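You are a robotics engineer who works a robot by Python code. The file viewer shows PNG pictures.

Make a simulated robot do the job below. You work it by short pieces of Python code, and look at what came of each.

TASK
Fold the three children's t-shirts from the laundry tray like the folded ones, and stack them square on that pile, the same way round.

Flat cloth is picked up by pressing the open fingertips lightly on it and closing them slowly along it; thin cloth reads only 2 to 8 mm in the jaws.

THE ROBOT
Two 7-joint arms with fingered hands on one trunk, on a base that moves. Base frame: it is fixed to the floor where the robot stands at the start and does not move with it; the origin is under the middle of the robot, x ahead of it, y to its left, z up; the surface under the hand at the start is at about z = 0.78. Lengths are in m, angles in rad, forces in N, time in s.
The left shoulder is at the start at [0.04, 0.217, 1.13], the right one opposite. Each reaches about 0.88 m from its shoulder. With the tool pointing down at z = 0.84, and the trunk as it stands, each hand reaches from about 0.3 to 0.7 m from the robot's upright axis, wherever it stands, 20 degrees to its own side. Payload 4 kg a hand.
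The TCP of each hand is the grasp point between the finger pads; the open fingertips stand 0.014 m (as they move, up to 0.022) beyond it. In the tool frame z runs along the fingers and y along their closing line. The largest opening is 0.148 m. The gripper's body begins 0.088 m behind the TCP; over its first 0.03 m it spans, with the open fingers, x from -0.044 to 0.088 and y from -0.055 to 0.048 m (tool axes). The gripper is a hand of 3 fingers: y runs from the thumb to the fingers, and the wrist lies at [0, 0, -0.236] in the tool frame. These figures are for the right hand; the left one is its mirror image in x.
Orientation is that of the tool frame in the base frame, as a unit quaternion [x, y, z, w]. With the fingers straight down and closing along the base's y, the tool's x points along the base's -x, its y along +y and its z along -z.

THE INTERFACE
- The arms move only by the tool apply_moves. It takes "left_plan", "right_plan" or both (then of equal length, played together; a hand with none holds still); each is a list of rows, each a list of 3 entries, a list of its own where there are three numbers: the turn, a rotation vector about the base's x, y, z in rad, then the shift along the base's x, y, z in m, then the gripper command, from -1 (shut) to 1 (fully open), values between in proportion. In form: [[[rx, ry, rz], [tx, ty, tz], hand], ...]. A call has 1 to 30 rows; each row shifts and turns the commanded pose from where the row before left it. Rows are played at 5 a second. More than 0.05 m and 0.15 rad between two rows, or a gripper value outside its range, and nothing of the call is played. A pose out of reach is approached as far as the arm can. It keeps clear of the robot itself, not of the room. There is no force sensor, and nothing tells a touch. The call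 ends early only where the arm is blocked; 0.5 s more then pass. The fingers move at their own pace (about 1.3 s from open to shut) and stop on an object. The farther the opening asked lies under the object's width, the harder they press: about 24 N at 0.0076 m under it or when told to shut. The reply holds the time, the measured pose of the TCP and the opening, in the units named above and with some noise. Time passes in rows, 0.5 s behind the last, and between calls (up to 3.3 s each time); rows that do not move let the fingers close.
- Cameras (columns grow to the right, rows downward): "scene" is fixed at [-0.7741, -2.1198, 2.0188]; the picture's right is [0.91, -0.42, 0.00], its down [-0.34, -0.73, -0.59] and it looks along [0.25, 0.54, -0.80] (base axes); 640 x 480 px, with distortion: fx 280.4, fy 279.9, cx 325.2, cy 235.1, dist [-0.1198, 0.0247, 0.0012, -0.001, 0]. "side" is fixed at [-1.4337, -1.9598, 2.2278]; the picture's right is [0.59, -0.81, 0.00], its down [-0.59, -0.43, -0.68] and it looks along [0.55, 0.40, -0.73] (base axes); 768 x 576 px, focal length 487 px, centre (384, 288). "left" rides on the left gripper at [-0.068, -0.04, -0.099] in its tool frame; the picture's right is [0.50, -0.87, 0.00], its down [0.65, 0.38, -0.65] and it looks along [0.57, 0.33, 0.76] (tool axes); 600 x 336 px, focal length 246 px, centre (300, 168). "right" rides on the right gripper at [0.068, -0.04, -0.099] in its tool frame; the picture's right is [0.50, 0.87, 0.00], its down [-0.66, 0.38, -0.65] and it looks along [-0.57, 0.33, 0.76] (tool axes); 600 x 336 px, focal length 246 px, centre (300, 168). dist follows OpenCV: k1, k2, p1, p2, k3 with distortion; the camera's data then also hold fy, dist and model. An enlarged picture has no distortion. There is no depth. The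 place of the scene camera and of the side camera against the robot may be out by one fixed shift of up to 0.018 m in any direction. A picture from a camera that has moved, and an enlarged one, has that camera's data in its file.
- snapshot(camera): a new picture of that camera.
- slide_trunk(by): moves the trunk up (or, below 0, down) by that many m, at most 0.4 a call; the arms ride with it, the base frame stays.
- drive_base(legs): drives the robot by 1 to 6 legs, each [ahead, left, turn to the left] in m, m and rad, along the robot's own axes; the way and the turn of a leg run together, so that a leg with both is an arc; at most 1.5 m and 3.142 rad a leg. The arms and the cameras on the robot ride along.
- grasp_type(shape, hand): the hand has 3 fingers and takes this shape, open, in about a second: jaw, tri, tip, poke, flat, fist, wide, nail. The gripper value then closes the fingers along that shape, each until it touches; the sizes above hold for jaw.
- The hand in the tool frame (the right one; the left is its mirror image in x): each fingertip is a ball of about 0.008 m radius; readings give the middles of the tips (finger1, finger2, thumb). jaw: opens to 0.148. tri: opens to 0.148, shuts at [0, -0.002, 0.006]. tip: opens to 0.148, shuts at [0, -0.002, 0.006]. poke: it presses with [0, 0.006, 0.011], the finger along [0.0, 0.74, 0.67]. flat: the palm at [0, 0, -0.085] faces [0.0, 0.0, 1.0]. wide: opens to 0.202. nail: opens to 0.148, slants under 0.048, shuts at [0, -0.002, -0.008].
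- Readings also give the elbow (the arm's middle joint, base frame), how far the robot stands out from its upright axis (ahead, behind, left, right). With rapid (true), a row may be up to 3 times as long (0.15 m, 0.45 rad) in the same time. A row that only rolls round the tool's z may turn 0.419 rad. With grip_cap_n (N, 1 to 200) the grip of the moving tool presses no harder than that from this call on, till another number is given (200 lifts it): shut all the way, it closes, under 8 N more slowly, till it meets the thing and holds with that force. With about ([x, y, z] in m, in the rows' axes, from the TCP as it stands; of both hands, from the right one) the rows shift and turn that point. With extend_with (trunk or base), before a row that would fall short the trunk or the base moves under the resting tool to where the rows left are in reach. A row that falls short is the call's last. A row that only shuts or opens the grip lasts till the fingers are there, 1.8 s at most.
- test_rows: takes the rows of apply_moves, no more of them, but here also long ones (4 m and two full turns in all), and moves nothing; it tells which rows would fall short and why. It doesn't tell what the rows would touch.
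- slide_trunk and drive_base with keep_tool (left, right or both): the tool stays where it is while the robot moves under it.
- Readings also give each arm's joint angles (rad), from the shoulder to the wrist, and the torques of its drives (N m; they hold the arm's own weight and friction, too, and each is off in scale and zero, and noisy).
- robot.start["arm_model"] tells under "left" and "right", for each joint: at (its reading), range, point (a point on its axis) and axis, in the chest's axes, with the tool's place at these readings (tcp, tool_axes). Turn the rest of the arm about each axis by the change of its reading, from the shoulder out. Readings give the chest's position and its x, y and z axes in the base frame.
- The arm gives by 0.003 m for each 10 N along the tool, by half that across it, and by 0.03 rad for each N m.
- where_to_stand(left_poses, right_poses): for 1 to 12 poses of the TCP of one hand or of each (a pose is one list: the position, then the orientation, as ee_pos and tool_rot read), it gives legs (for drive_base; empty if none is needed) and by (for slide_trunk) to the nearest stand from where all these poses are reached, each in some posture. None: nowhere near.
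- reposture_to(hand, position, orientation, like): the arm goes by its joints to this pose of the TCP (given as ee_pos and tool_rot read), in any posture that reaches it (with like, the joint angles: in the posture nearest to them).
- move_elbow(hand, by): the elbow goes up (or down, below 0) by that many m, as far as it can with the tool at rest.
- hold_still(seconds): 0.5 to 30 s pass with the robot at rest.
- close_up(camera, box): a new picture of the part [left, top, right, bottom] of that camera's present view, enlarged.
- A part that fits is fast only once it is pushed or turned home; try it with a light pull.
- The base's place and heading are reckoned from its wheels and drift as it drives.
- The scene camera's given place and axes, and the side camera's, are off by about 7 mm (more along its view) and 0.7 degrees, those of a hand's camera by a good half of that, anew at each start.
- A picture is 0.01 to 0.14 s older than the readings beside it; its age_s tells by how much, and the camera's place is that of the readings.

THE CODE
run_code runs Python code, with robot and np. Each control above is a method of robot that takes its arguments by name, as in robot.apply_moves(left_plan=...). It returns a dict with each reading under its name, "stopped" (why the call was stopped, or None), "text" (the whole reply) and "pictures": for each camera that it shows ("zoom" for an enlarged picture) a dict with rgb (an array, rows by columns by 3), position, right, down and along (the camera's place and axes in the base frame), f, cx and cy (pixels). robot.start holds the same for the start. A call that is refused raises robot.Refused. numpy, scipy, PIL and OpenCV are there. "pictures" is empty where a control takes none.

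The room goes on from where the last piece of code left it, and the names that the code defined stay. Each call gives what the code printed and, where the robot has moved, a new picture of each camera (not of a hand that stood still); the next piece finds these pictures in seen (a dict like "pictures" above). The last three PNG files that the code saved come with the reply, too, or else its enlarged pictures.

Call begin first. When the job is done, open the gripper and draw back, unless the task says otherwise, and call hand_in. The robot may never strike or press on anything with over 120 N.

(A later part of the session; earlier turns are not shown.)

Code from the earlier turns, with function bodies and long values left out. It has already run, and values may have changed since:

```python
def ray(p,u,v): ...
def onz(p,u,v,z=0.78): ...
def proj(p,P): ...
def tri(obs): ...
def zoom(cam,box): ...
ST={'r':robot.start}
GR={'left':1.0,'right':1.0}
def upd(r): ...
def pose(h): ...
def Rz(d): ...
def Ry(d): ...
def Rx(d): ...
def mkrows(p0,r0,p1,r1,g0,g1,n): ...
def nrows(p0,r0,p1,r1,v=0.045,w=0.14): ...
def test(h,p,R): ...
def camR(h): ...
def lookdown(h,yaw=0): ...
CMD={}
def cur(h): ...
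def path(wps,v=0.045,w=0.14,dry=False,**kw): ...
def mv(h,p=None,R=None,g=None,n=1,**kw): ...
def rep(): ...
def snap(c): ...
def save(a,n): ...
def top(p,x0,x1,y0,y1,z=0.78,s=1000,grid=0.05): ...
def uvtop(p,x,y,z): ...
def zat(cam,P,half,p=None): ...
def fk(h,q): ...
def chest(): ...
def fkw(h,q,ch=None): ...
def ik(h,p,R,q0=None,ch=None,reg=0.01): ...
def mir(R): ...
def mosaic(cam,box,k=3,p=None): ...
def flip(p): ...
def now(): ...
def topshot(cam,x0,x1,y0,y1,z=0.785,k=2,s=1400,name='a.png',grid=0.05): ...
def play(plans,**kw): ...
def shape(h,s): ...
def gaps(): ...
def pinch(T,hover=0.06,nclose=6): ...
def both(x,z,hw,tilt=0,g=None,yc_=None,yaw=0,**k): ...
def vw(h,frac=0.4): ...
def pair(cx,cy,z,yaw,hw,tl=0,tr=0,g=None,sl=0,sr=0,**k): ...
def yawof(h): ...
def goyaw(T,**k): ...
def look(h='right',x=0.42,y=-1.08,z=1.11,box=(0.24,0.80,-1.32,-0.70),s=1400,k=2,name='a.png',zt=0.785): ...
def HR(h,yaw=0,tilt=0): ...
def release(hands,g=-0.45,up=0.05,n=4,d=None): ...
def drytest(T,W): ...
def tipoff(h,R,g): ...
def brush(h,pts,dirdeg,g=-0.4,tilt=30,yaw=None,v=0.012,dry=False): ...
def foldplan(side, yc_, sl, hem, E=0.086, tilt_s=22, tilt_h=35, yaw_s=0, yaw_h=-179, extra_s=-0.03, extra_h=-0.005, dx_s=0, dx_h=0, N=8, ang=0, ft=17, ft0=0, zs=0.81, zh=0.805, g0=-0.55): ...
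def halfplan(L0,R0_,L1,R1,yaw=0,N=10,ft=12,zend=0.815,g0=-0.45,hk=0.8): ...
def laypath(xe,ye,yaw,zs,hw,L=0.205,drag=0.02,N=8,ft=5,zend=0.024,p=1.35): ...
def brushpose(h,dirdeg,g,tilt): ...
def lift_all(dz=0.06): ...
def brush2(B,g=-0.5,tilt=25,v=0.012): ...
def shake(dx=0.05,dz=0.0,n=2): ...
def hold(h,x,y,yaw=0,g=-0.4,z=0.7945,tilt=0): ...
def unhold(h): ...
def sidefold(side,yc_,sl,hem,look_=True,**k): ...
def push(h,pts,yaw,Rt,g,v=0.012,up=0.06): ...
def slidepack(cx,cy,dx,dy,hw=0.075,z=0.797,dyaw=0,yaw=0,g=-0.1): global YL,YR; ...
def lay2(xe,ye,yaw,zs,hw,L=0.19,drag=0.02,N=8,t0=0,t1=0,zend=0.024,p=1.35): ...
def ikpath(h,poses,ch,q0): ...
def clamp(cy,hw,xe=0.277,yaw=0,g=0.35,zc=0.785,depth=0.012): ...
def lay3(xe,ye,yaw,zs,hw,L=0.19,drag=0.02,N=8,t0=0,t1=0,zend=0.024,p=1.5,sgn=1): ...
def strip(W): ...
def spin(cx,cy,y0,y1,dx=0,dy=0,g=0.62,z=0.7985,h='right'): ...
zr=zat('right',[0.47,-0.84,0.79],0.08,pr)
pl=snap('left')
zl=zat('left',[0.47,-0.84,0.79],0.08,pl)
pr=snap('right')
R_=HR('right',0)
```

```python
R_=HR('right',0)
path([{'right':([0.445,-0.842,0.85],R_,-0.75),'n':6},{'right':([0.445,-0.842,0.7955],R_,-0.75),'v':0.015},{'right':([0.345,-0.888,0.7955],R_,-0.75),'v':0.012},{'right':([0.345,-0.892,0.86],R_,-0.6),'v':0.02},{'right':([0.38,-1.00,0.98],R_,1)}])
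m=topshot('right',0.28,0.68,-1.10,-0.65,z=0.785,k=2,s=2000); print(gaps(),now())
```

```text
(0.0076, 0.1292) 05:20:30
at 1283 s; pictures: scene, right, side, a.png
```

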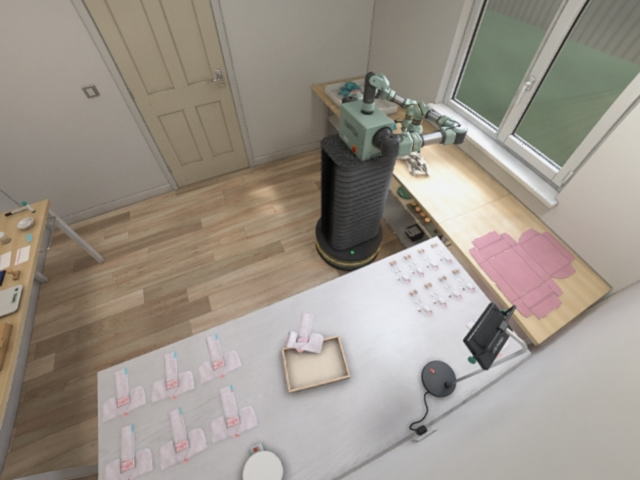

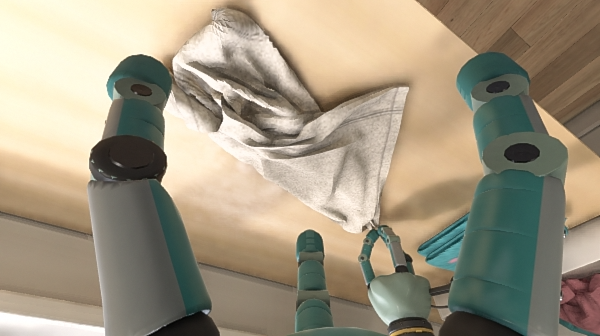

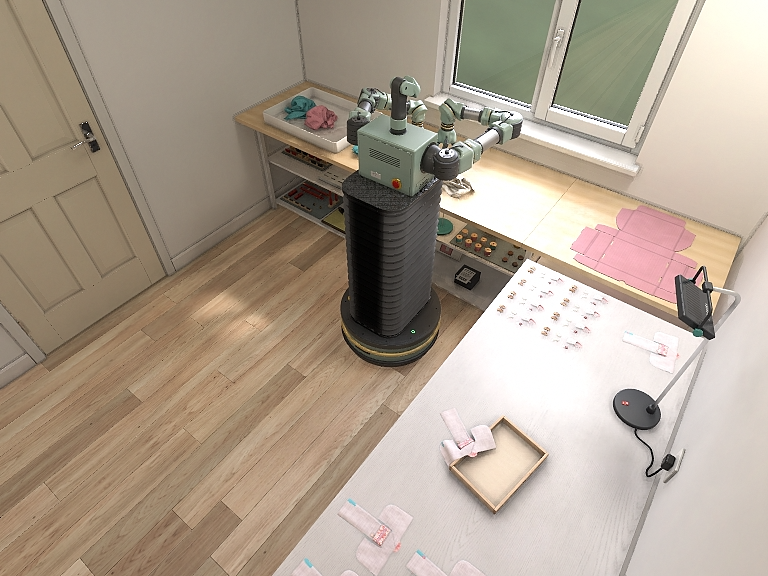

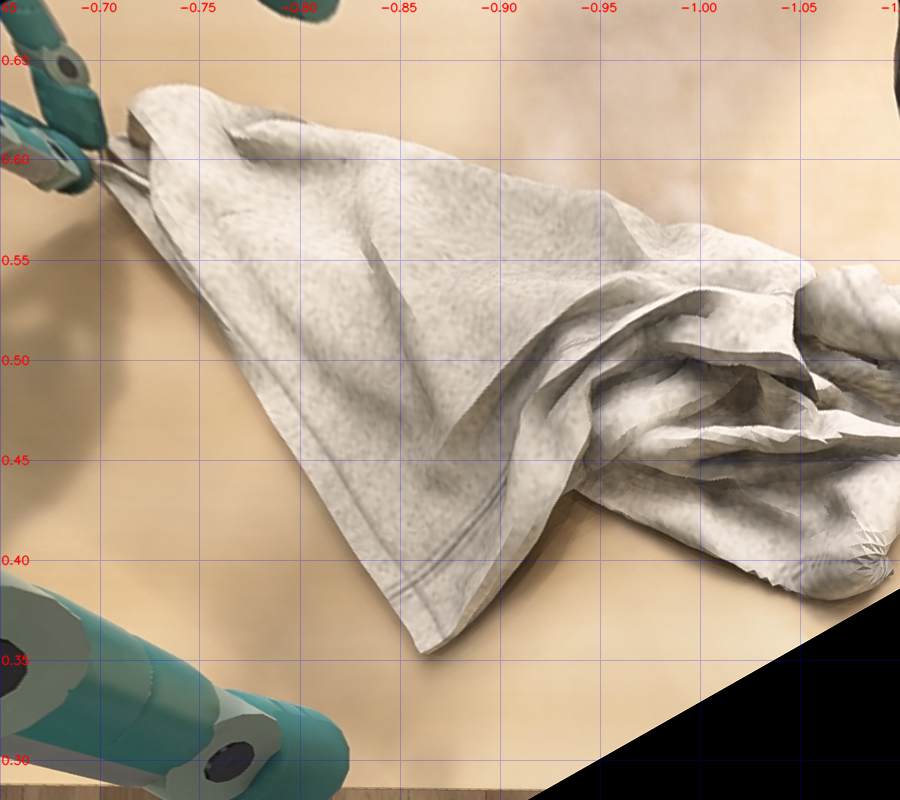

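```python
pinch({'right':([0.378,-0.863,0.7955],HR('right',0),-0.55)})
YL=YR=0
path([{'left':([0.57,-0.74,0.86],None,None),'right':([0.385,-0.89,0.86],None,None),'v':0.03}]); print(gaps())
if min(gaps())>0.004:
    path([pair(0.47,-0.90,1.0,-30,0.125,v=0.04),pair(0.47,-0.97,1.15,0,0.13,v=0.04),pair(0.47,-0.97,1.29,0,0.135,v=0.04)]); print(gaps())
    shake(0.05,0,2); print(gaps())
    save(zoom('side',[400,60,540,180]),'a.png'); save(zoom('scene',[380,90,500,190]),'c.png')
print(now())
```

```text
pinch {'right': ([0.3781, -0.8625, 0.797], 0.0101)}
(0.0076, 0.0)
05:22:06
at 1291 s; pictures: scene, right, left, side
```

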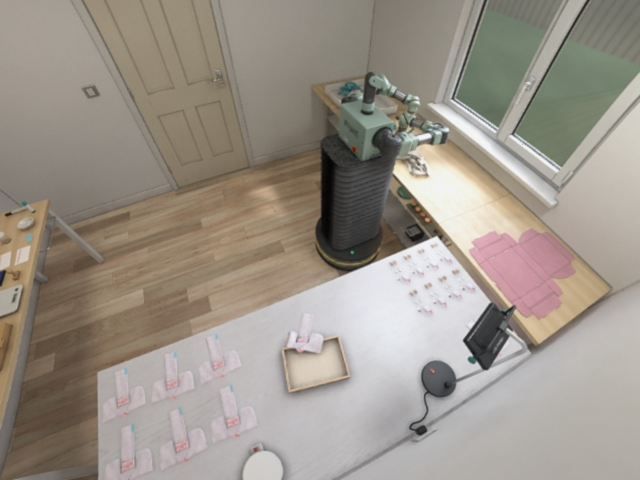

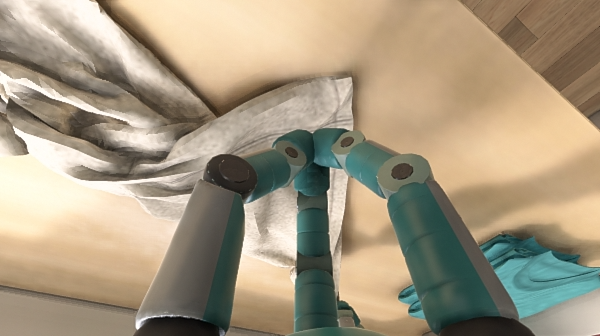

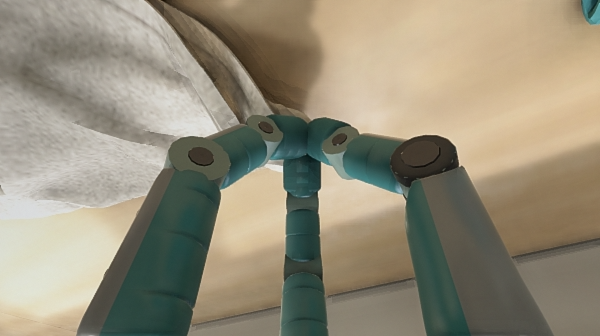

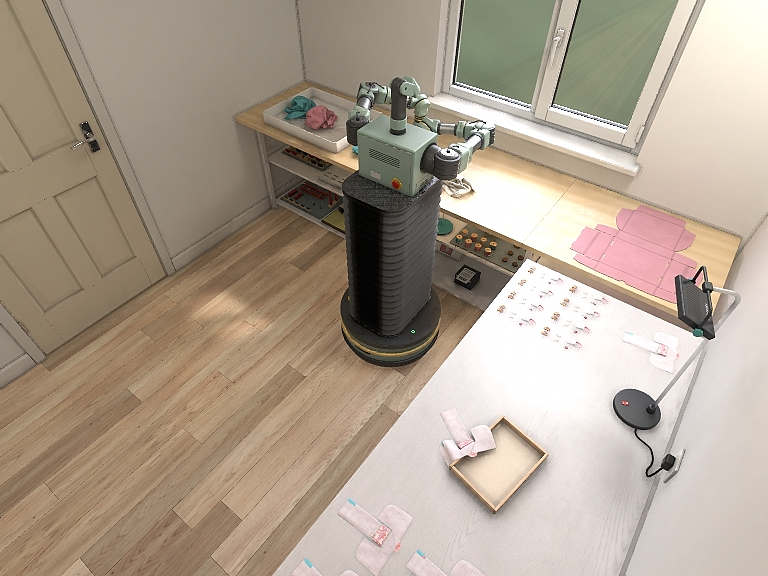

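```python
path([{'left':([0.565,-0.745,0.82],None,None),'right':([0.38,-0.99,0.97],None,1)}])
m=topshot('right',0.28,0.68,-1.10,-0.65,z=0.785,k=2,s=2000); print(gaps(),now())
print(ST['r']['text'])
```

```text
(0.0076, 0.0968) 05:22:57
t: 1292.4
left_ee_pos: [0.5654, -0.7487, 0.8198]
left_tool_rot: [1.0, -0.002, 0.002, 0.002]
left_finger_gap: 0.0076
left_shape: jaw
left_fingertips: [[-0.0064, 0.0011, 0.0038], [0.0078, 0.0059, 0.0049], [-0.0001, -0.0073, 0.004]]
left_joint angles: [1.506, 0.602, -1.862, 1.445, -2.009, 1.459, 1.998]
left_joint torques: [17.29, 1.14, 5.39, -0.3, -0.23, 0.1, 0.06]
left_elbow: [0.3638, -0.5669, 1.1499]
right_ee_pos: [0.3796, -0.9899, 0.9712]
right_tool_rot: [0.003, 1.0, 0.002, 0.001]
right_finger_gap: 0.0968
right_shape: jaw
right_fingertips: [[0.0482, 0.0276, 0.0076], [-0.0476, 0.0279, 0.0061], [0.0004, -0.0574, 0.0063]]
right_joint angles: [1.684, 0.312, -1.593, 2.098, -2.065, 1.847, 2.777]
right_joint torques: [14.99, -0.19, 6.6, -1.18, 0.17, -0.08, -0.19]
right_elbow: [0.4052, -1.2718, 1.2208]
left joints allow a turn about the tool's z of: [5.061, -1.047]
right joints allow a turn about the tool's z of: [0.873, -5.76]
trunk travel left (down, up): [-0.349, 0.157]
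robot x, y, heading: [0.0091, -0.9701, 0.001]
stands out: [0.612, 0.276, 0.477, 0.358]
chest position: [0.0137, -0.9698, 1.1773]
chest axes: [[1.0, 0.0019, -0.0048], [-0.0019, 1.0, -0.0005], [0.0048, 0.0005, 1.0]]
at 1293 s; pictures: scene, right, left, side, a.png
```

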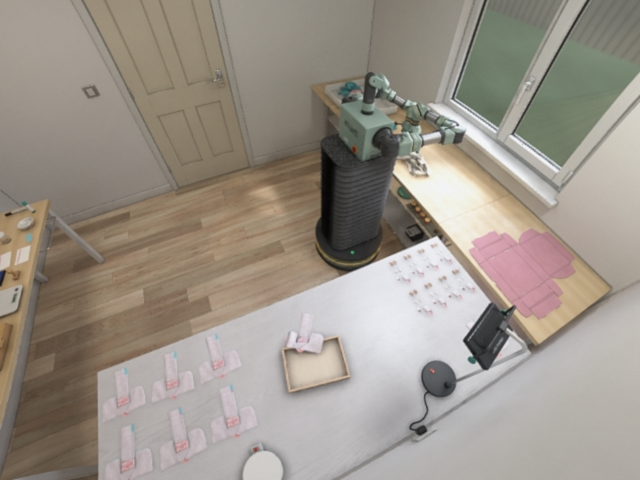

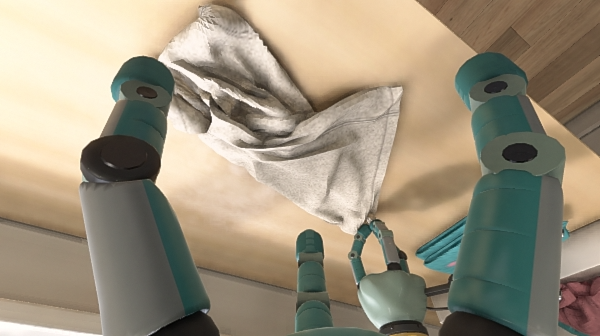

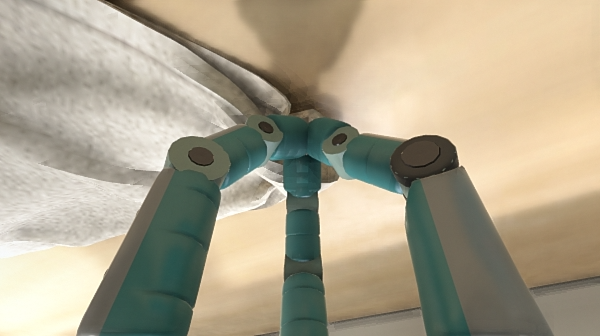

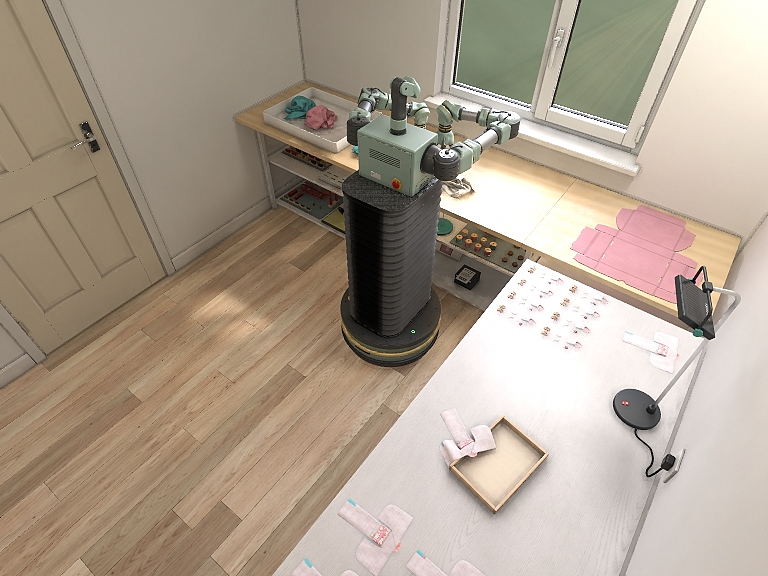

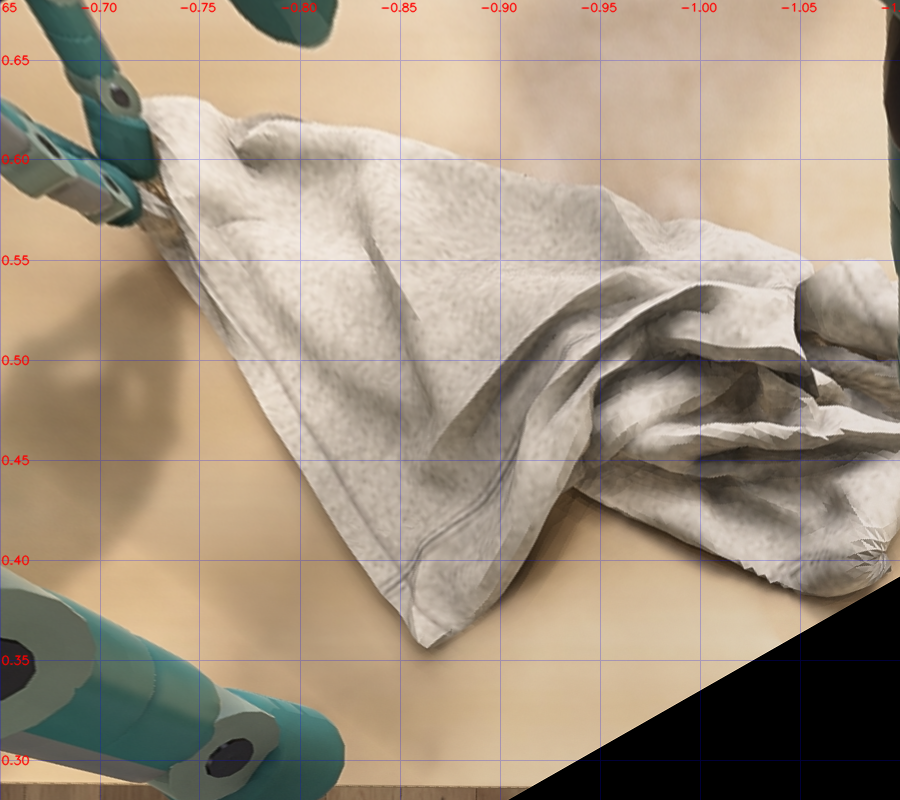

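```python
upd(robot.apply_moves(right_plan=[[[0,0,0],[0,0,0],-0.45]],grip_cap_n=200)); GR['right']=-0.45
pinch({'right':([0.386,-0.866,0.7955],HR('right',0),-0.45)})
path([{'left':([0.56,-0.75,0.86],None,None),'right':([0.39,-0.89,0.86],None,None),'v':0.03}]); print(gaps())
if min(gaps())>0.004:
    path([pair(0.47,-0.90,1.0,-30,0.12,v=0.04),pair(0.47,-0.97,1.15,0,0.125,v=0.04),pair(0.47,-0.97,1.29,0,0.128,v=0.04)]); print(gaps())
    shake(0.05,0,2); print(gaps())
    save(zoom('side',[400,60,540,180]),'a.png'); save(zoom('scene',[380,90,500,190]),'c.png')
print(now())
```

```text
pinch {'right': ([0.3856, -0.8649, 0.7966], 0.0184)}
(0.0076, 0.0178)
(0.0076, 0.0174)
(0.0076, 0.0174)
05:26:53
at 1311 s; pictures: scene, right, left, side, a.png, c.png
```

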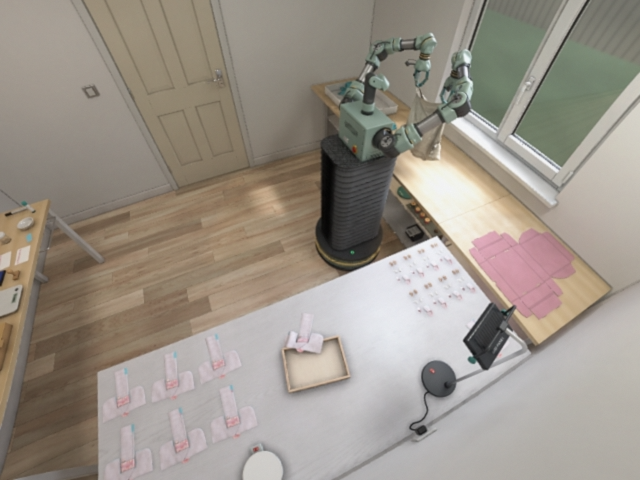

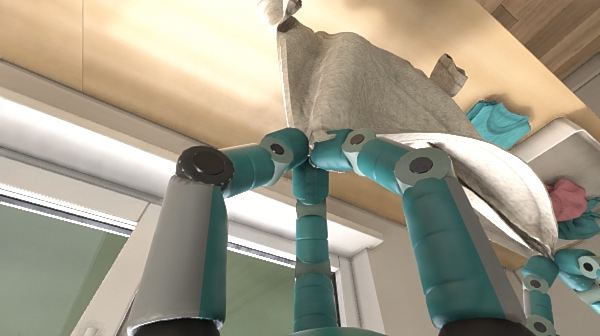

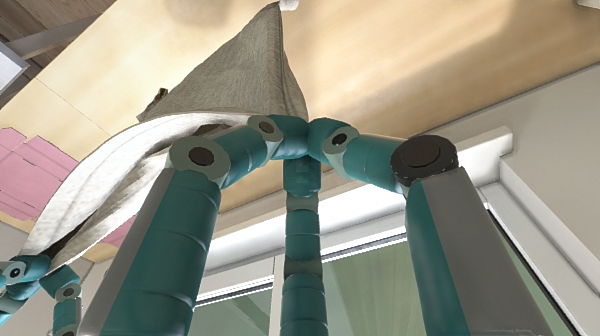

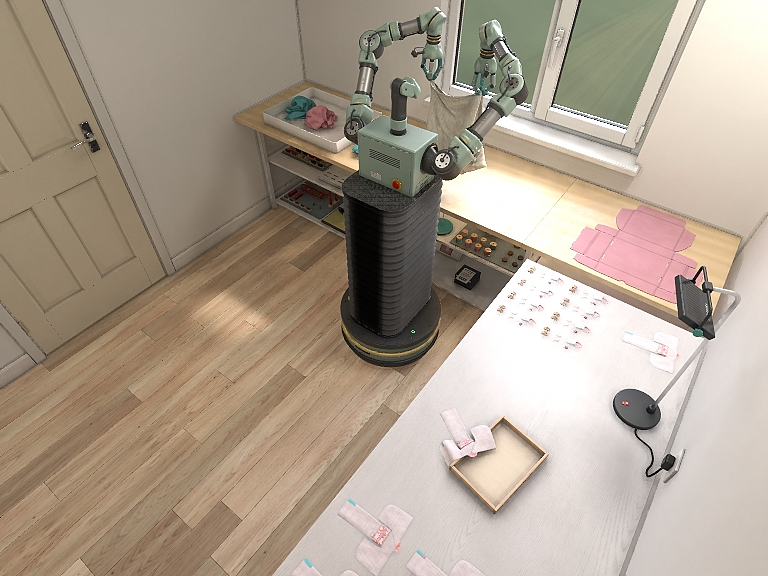

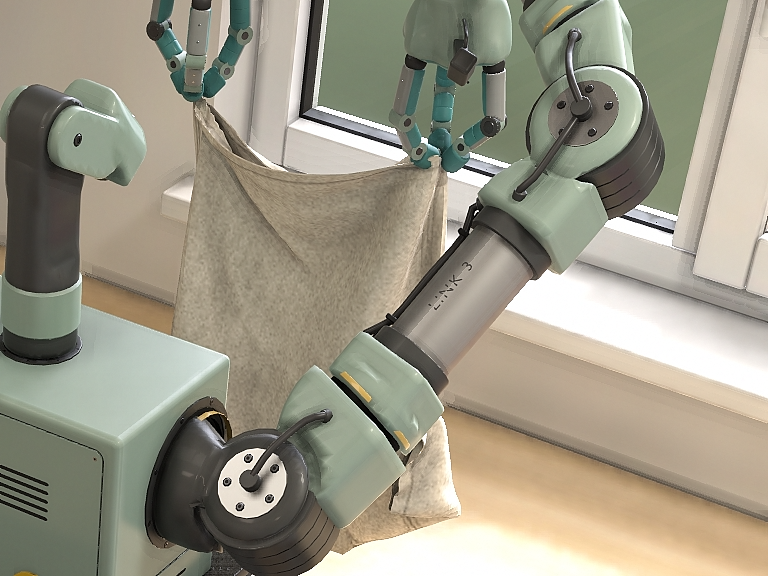

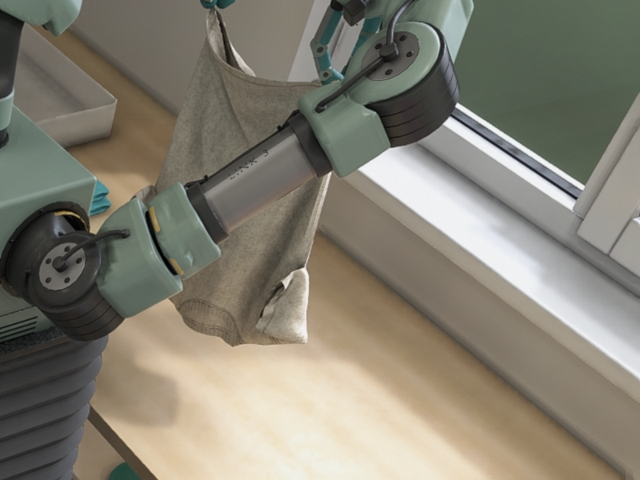

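```python
path([pair(0.52,-0.97,1.29,0,0.142,v=0.03)])
p=snap('scene'); u,v=proj(p,[0.52,-0.97,0.90]); print(u,v)
save(zoom('scene',[int(u-32),int(v-24),int(u+32),int(v+24)]),'a.png')
p=snap('side'); u,v=proj(p,[0.52,-0.97,0.90]); save(zoom('side',[int(u-48),int(v-36),int(u+48),int(v+36)]),'b.png')
save(np.vstack([zat('right',[0.52,-0.97,0.88],0.15)['rgb'],zat('left',[0.52,-0.97,0.88],0.15)['rgb']]),'c.png'); print(gaps())
```

```text
429.09350285834915 141.75420967228794
(0.0076, 0.0174)
at 1318 s; pictures: scene, right, left, side, a.png, b.png, c.png
```

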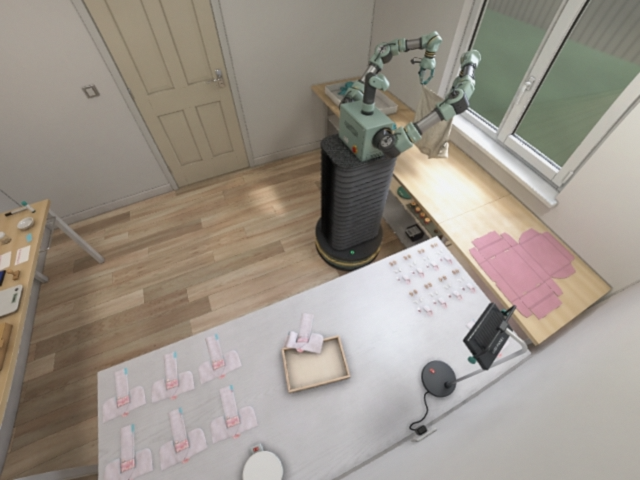

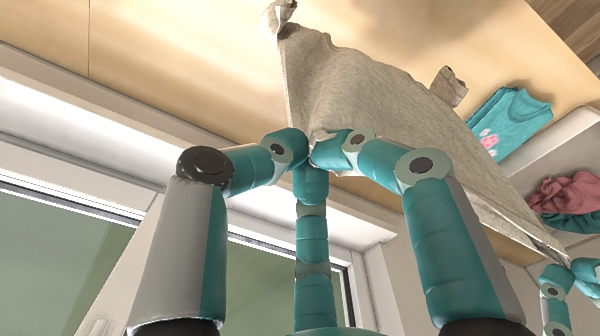

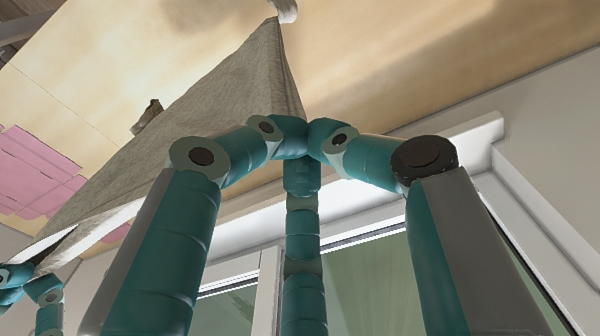

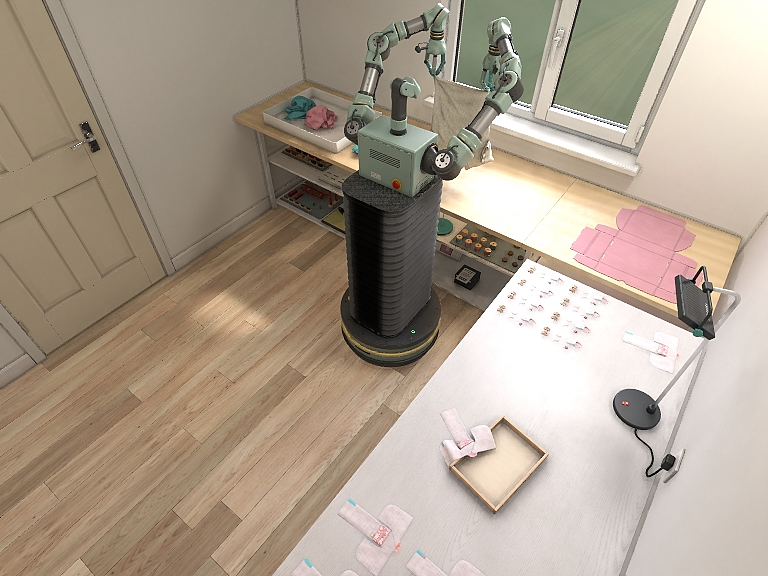

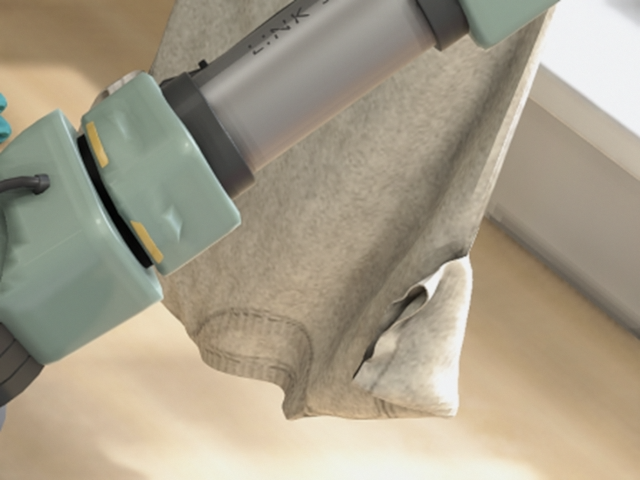

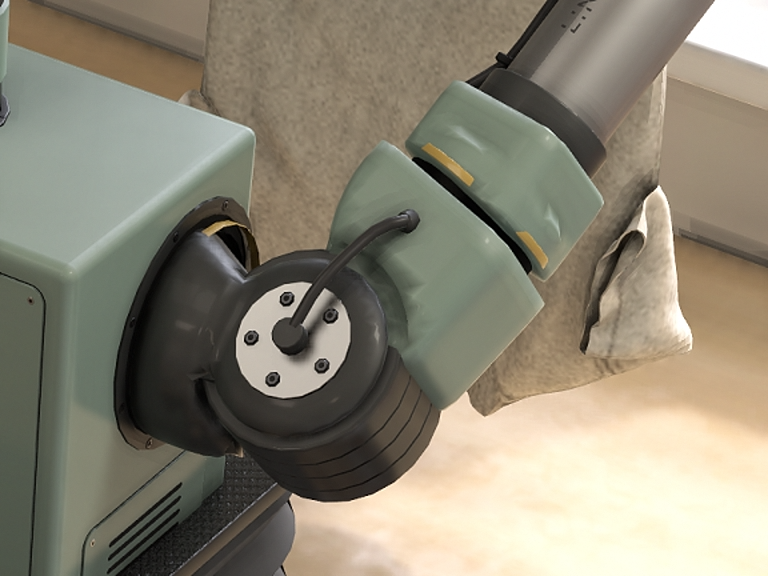

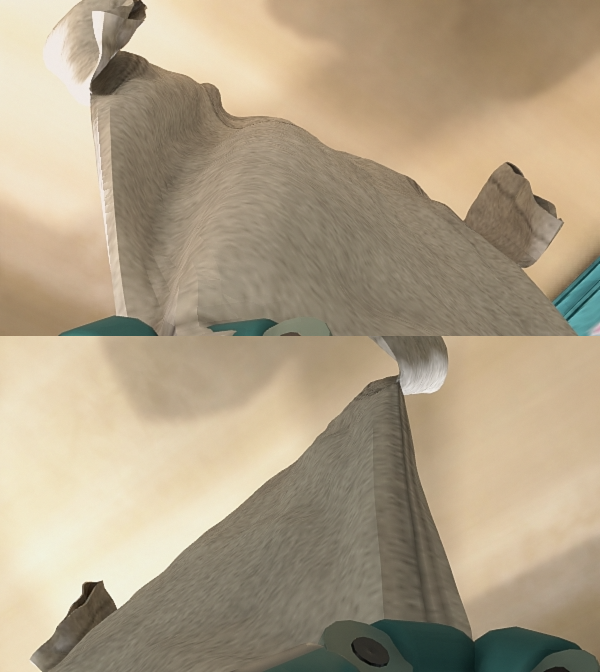

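```python
path([pair(0.54,-1.10,1.29,0,0.142,v=0.04)]); robot.hold_still(seconds=1.0)
p=snap('side'); u,v=proj(p,[0.54,-1.10,0.89]); save(zoom('side',[int(u-32),int(v-24),int(u+32),int(v+24)]),'b.png')
p=snap('scene'); u,v=proj(p,[0.54,-1.10,0.89]); save(zoom('scene',[int(u-28),int(v-21),int(u+28),int(v+21)]),'a.png')
```

```text
at 1323 s; pictures: scene, right, left, side, b.png, a.png
```

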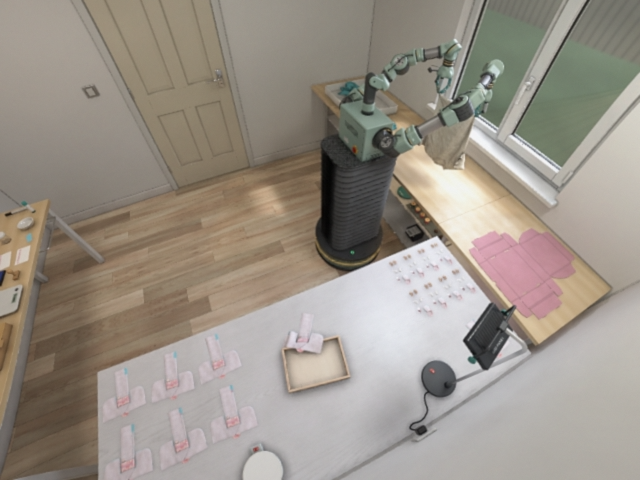

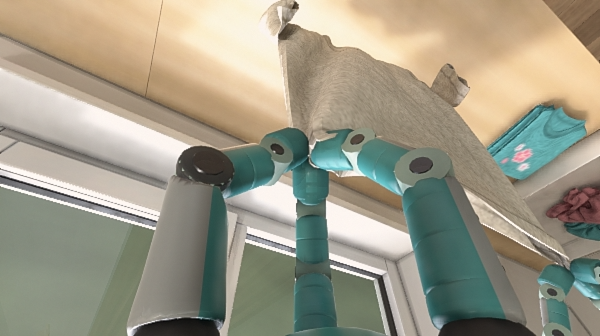

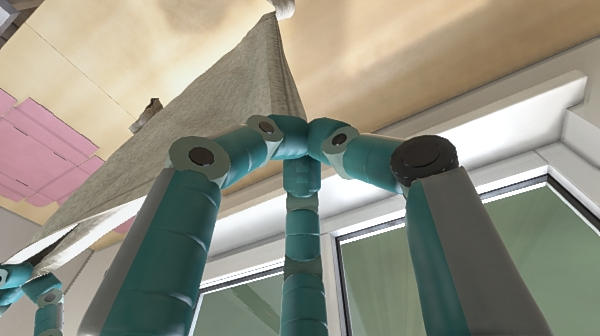

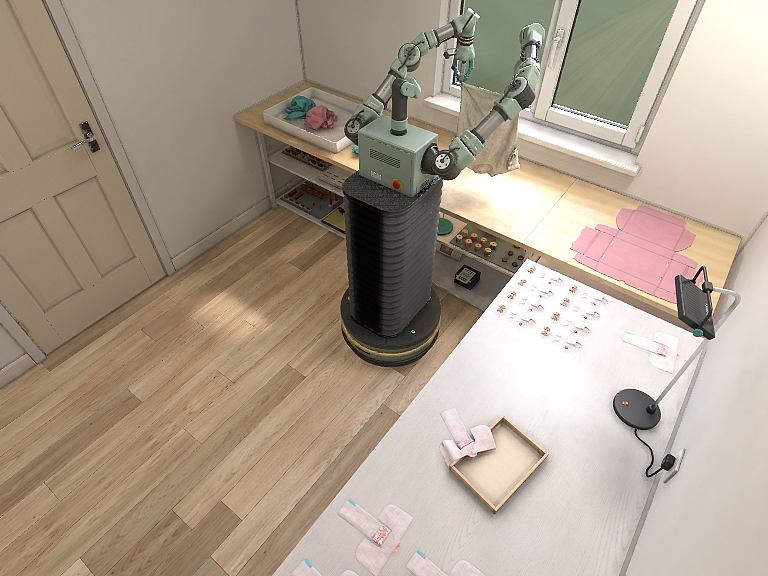

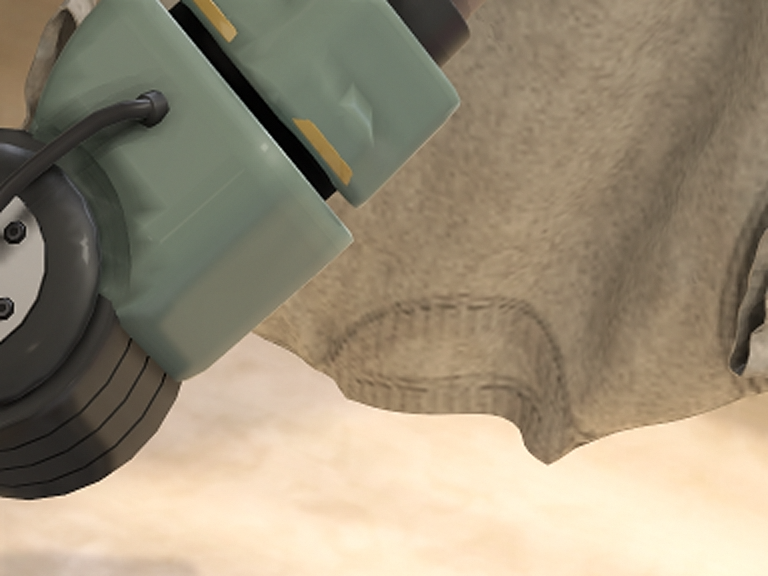

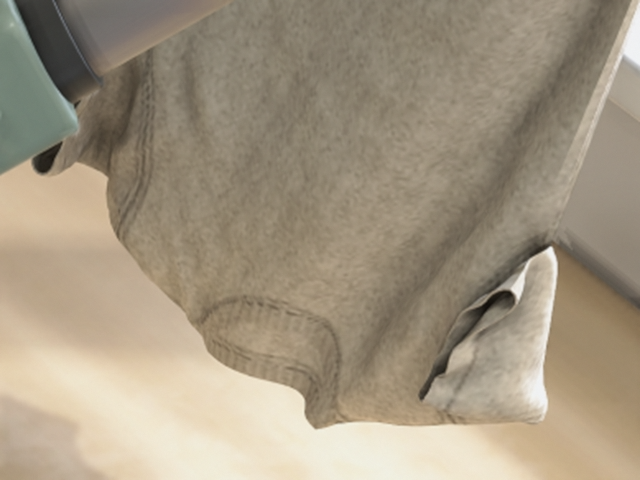

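```python
path([pair(0.40,-0.97,1.29,0,0.142,v=0.04)])
upd(robot.drive_base(legs=[[-0.08,0,0]])); CMD.clear()
W=[pair(0.245,-0.97,1.27,0,0.142,v=0.03),pair(0.245,-0.97,1.02,0,0.142,v=0.04),pair(0.33,-0.97,0.92,0,0.142,v=0.03),pair(0.45,-0.97,0.86,0,0.142,v=0.03)]
t=path(W,dry=True); print(t[:300])
if 'short' not in t:
    path(W); print(gaps())
    save(zoom('scene',[380,120,500,210]),'c.png')
print(now())
```

```text
every row is in reach
left fingertips at the last pose, as now bent (base frame): [[0.442, -0.828, 0.858], [0.456, -0.834, 0.856], [0.448, -0.82, 0.857]]
right fingertips at the last pose, as now bent (base frame): [[0.441, -1.109, 0.858], [0.454, -1.11, 0.858], [0.447, -1.124, 0.856]]
(0.0076, 0.0172)
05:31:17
at 1336 s; pictures: scene, right, left, side, c.png
```

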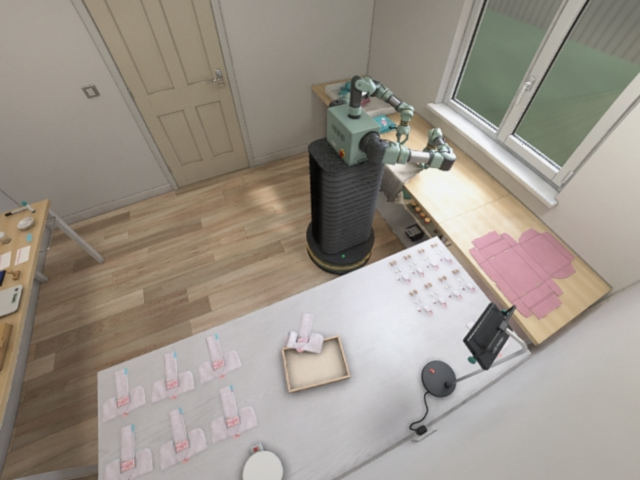

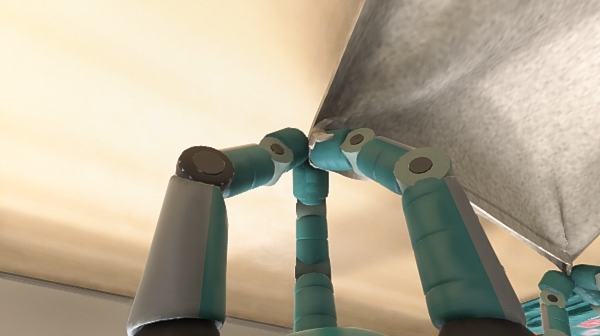

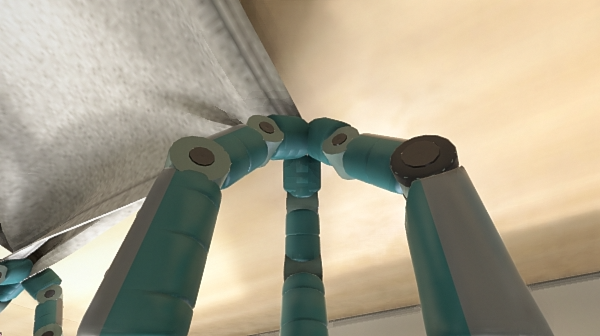

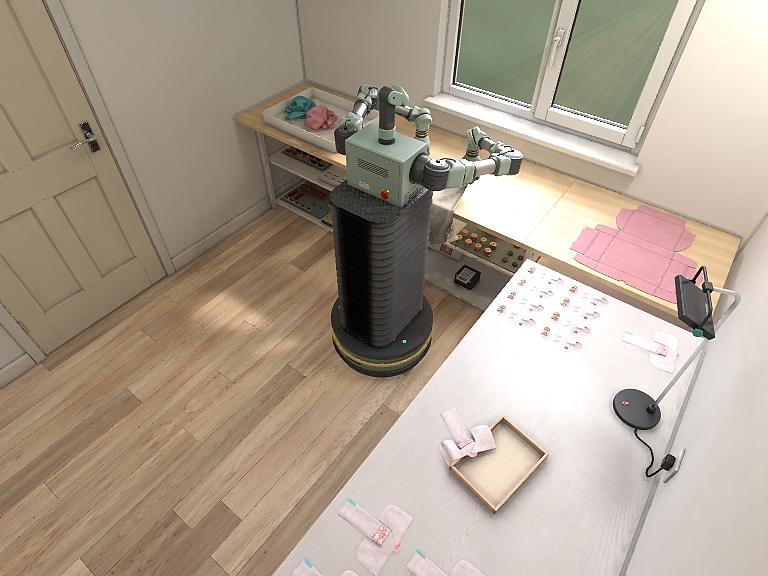

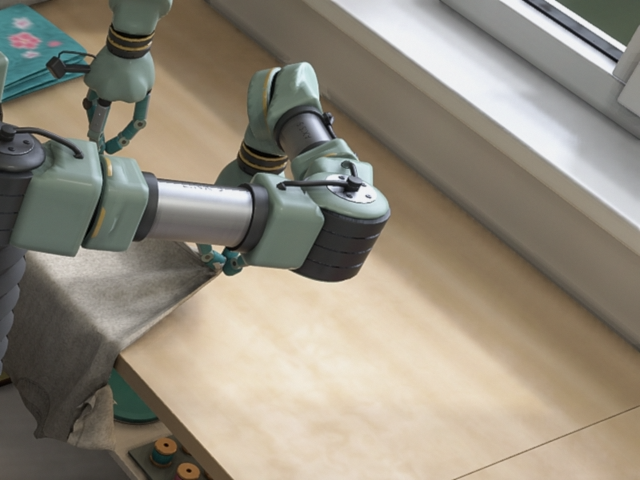

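```python
path([pair(0.55,-0.97,0.84,0,0.142,v=0.025)])
upd(robot.drive_base(legs=[[0.078,0,0]])); CMD.clear()
print(ST['r']['robot x, y, heading'],ST['r']['left_ee_pos'],gaps())
W=[pair(0.66,-0.97,0.825,0,0.143,10,10,v=0.015),pair(0.695,-0.97,0.806,0,0.144,16,16,v=0.012)]
t=path(W,dry=True); print(t[:200])
if 'short' not in t:
    path(W); print(gaps())
    release(['left','right'],g=-0.5,up=0.05,d={'left':[-0.01,0,0],'right':[-0.01,0,0]})
    save(np.vstack([snap('left')['rgb'],snap('right')['rgb']]),'b.png')
print(now())
```

```text
[0.009, -0.9707, 0.002] [0.6297, -0.828, 0.8383] (0.0076, 0.0172)
every row is in reach
left fingertips at the last pose, as now bent (base frame): [[0.688, -0.826, 0.804], [0.702, -0.832, 0.806], [0.694, -0.818, 0.804]]
right fingertips at the last pose, as now ben
(0.0076, 0.0171)
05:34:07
at 1347 s; pictures: scene, right, left, side, b.png
```

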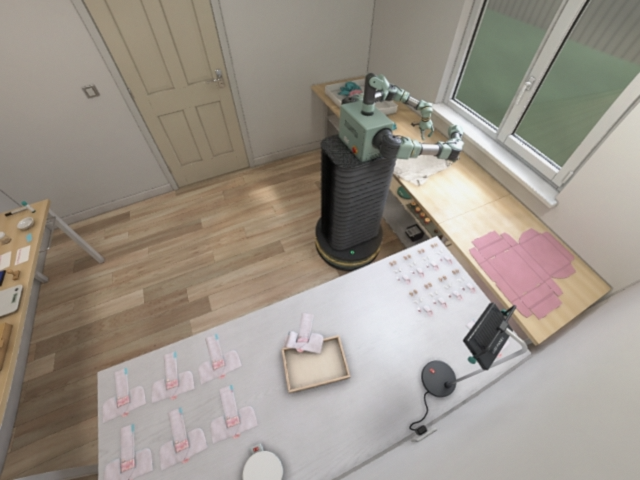

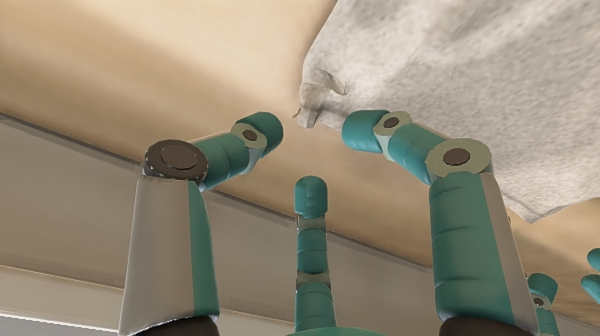

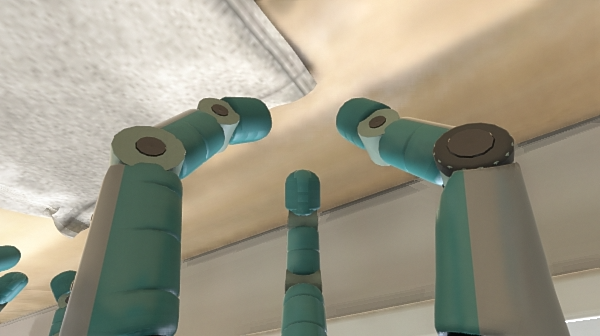

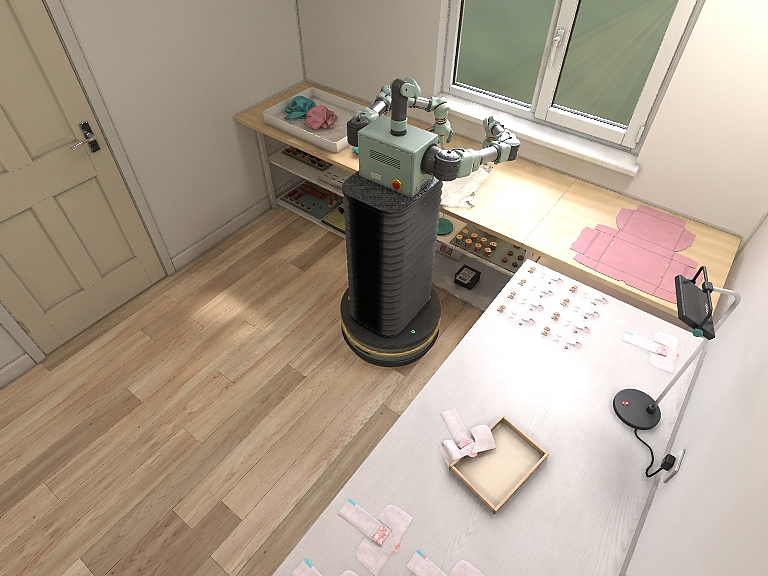

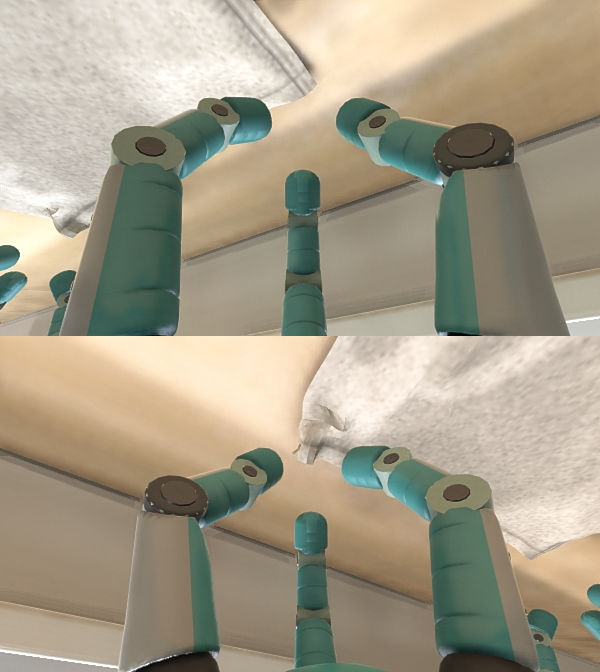

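```python
m=look(x=0.41,box=(0.22,0.78,-1.30,-0.66),s=1500); print(now())
```

```text
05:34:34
at 1353 s; pictures: scene, right, left, side, a.png
```

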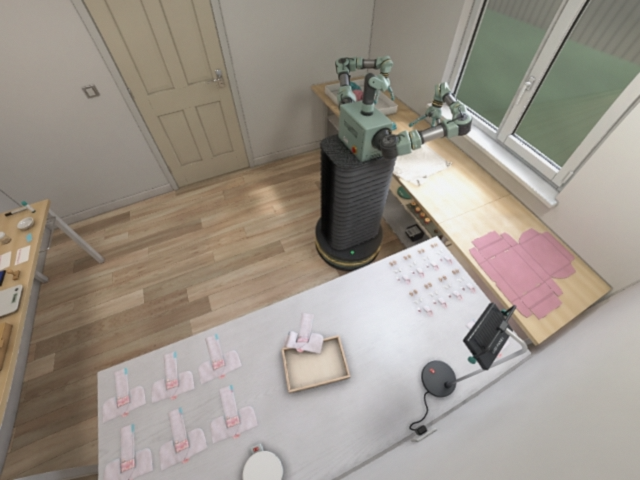

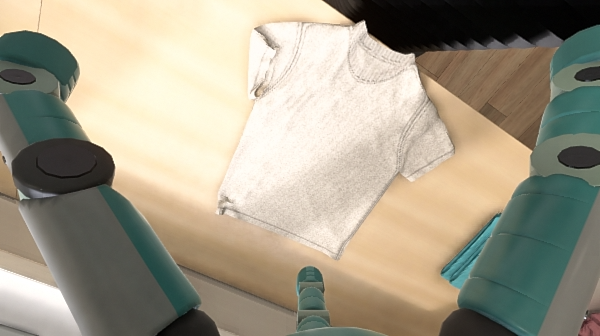

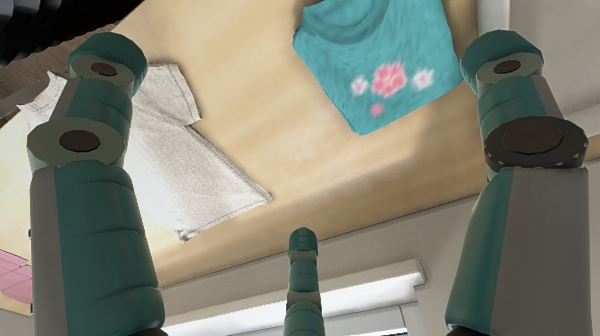

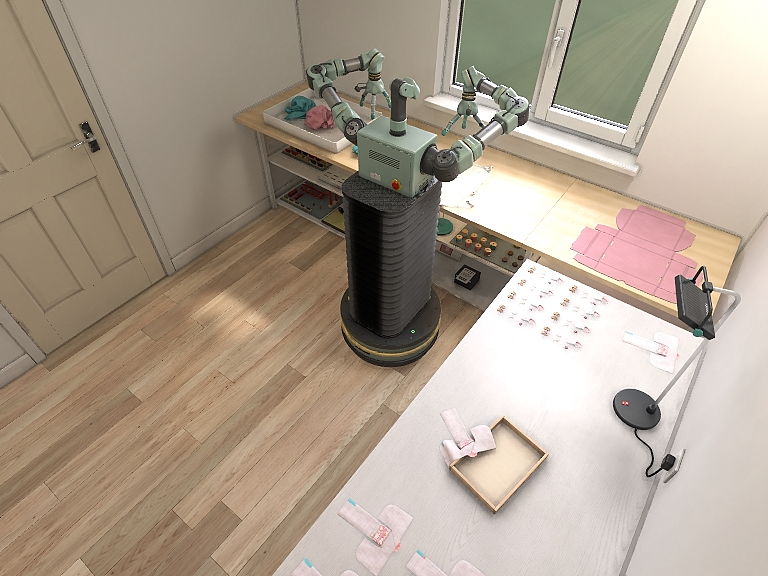

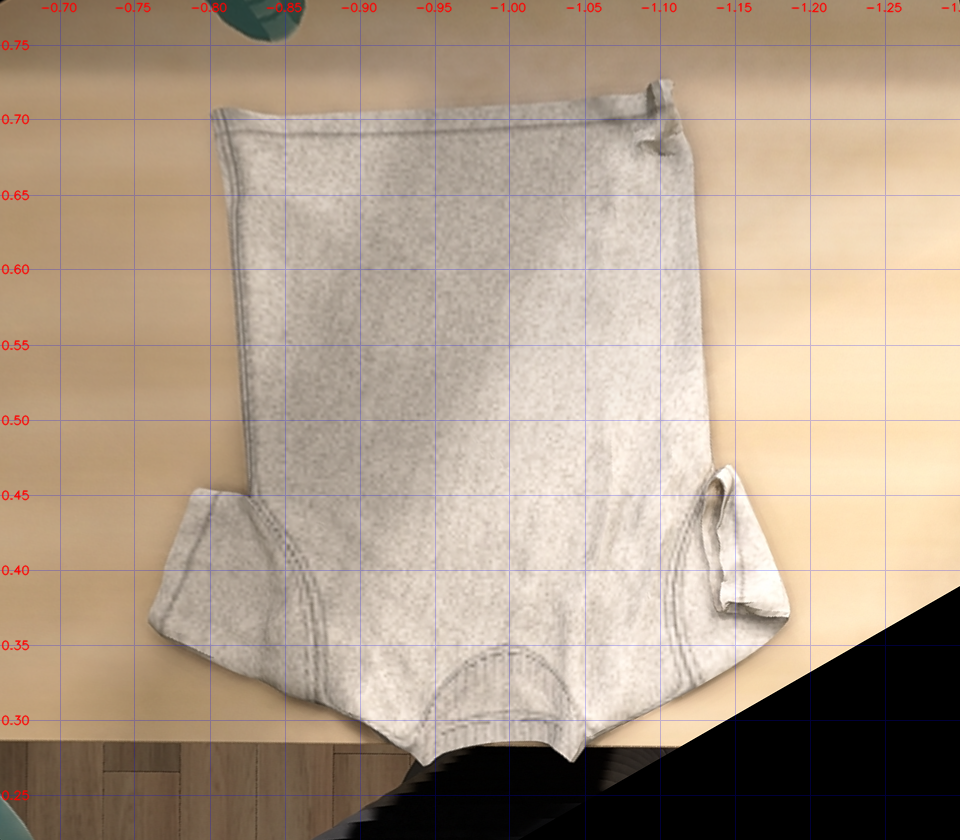

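```python
shape('right','jaw')
brush2({'right':([[0.41,-1.105,0.790],[0.41,-1.135,0.789],[0.405,-1.18,0.795],[0.40,-1.235,0.792]],-90)},g=-0.45,tilt=25)
m=look(x=0.41,box=(0.22,0.78,-1.30,-0.66),s=1500)
def foldA(side,c,ang,sl,hem,E=0.084,as_=0.05,ah=0.018,tilt_s=25,tilt_h=25,yaw_s=60,yaw_h=0,N=8,ft0=0,ft=12,zs=0.810,zh=0.805,g0=-0.5,dxs=0,dxh=0):
    # state A: far hem by the same-side hand, near sleeve by the other. yaws given as for a right hand
    hh='left' if side>0 else 'right'; hs='right' if side>0 else 'left'
    ys=yaw_s if hs=='right' else -yaw_s; yh=yaw_h if hh=='right' else -yaw_h
    T={hs:([sl[0],sl[1],0.7955],HR(hs,ys),g0),hh:([hem[0],hem[1],0.7955],HR(hh,yh,ft0),g0)}
    W=[]; n=np.array([-np.sin(np.radians(ang)),np.cos(np.radians(ang))])*side
    for i in range(1,N+1):
        a=np.pi*i/N; wp={'n':2}
        for h,g,tl,yw,al,dx,zend,f,f0 in((hs,sl,tilt_s,ys,as_,dxs,zs,0,0),(hh,hem,tilt_h,yh,ah,dxh,zh,ft,ft0)):
            s0=(np.array(g)-c)@n; s1=2*E-s0+al; cc=(s0+s1)/2; r=(s0-s1)/2
            s=cc+r*np.cos(a); z=0.7955+(zend-0.7955)*i/N+0.85*r*np.sin(a)
            xy=np.array(g)+n*(s-s0)+[dx*i/N,0]
            wp[h]=([xy[0],xy[1],z],Rx(side*tl*i/N)*HR(h,yw,f0+(f-f0)*min(1,2*i/N)),None)
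        W.append(wp)
    return T,W,hs,hh,ys,yh,n
print(now())
```

```text
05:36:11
at 1373 s; pictures: scene, side, a.png
```

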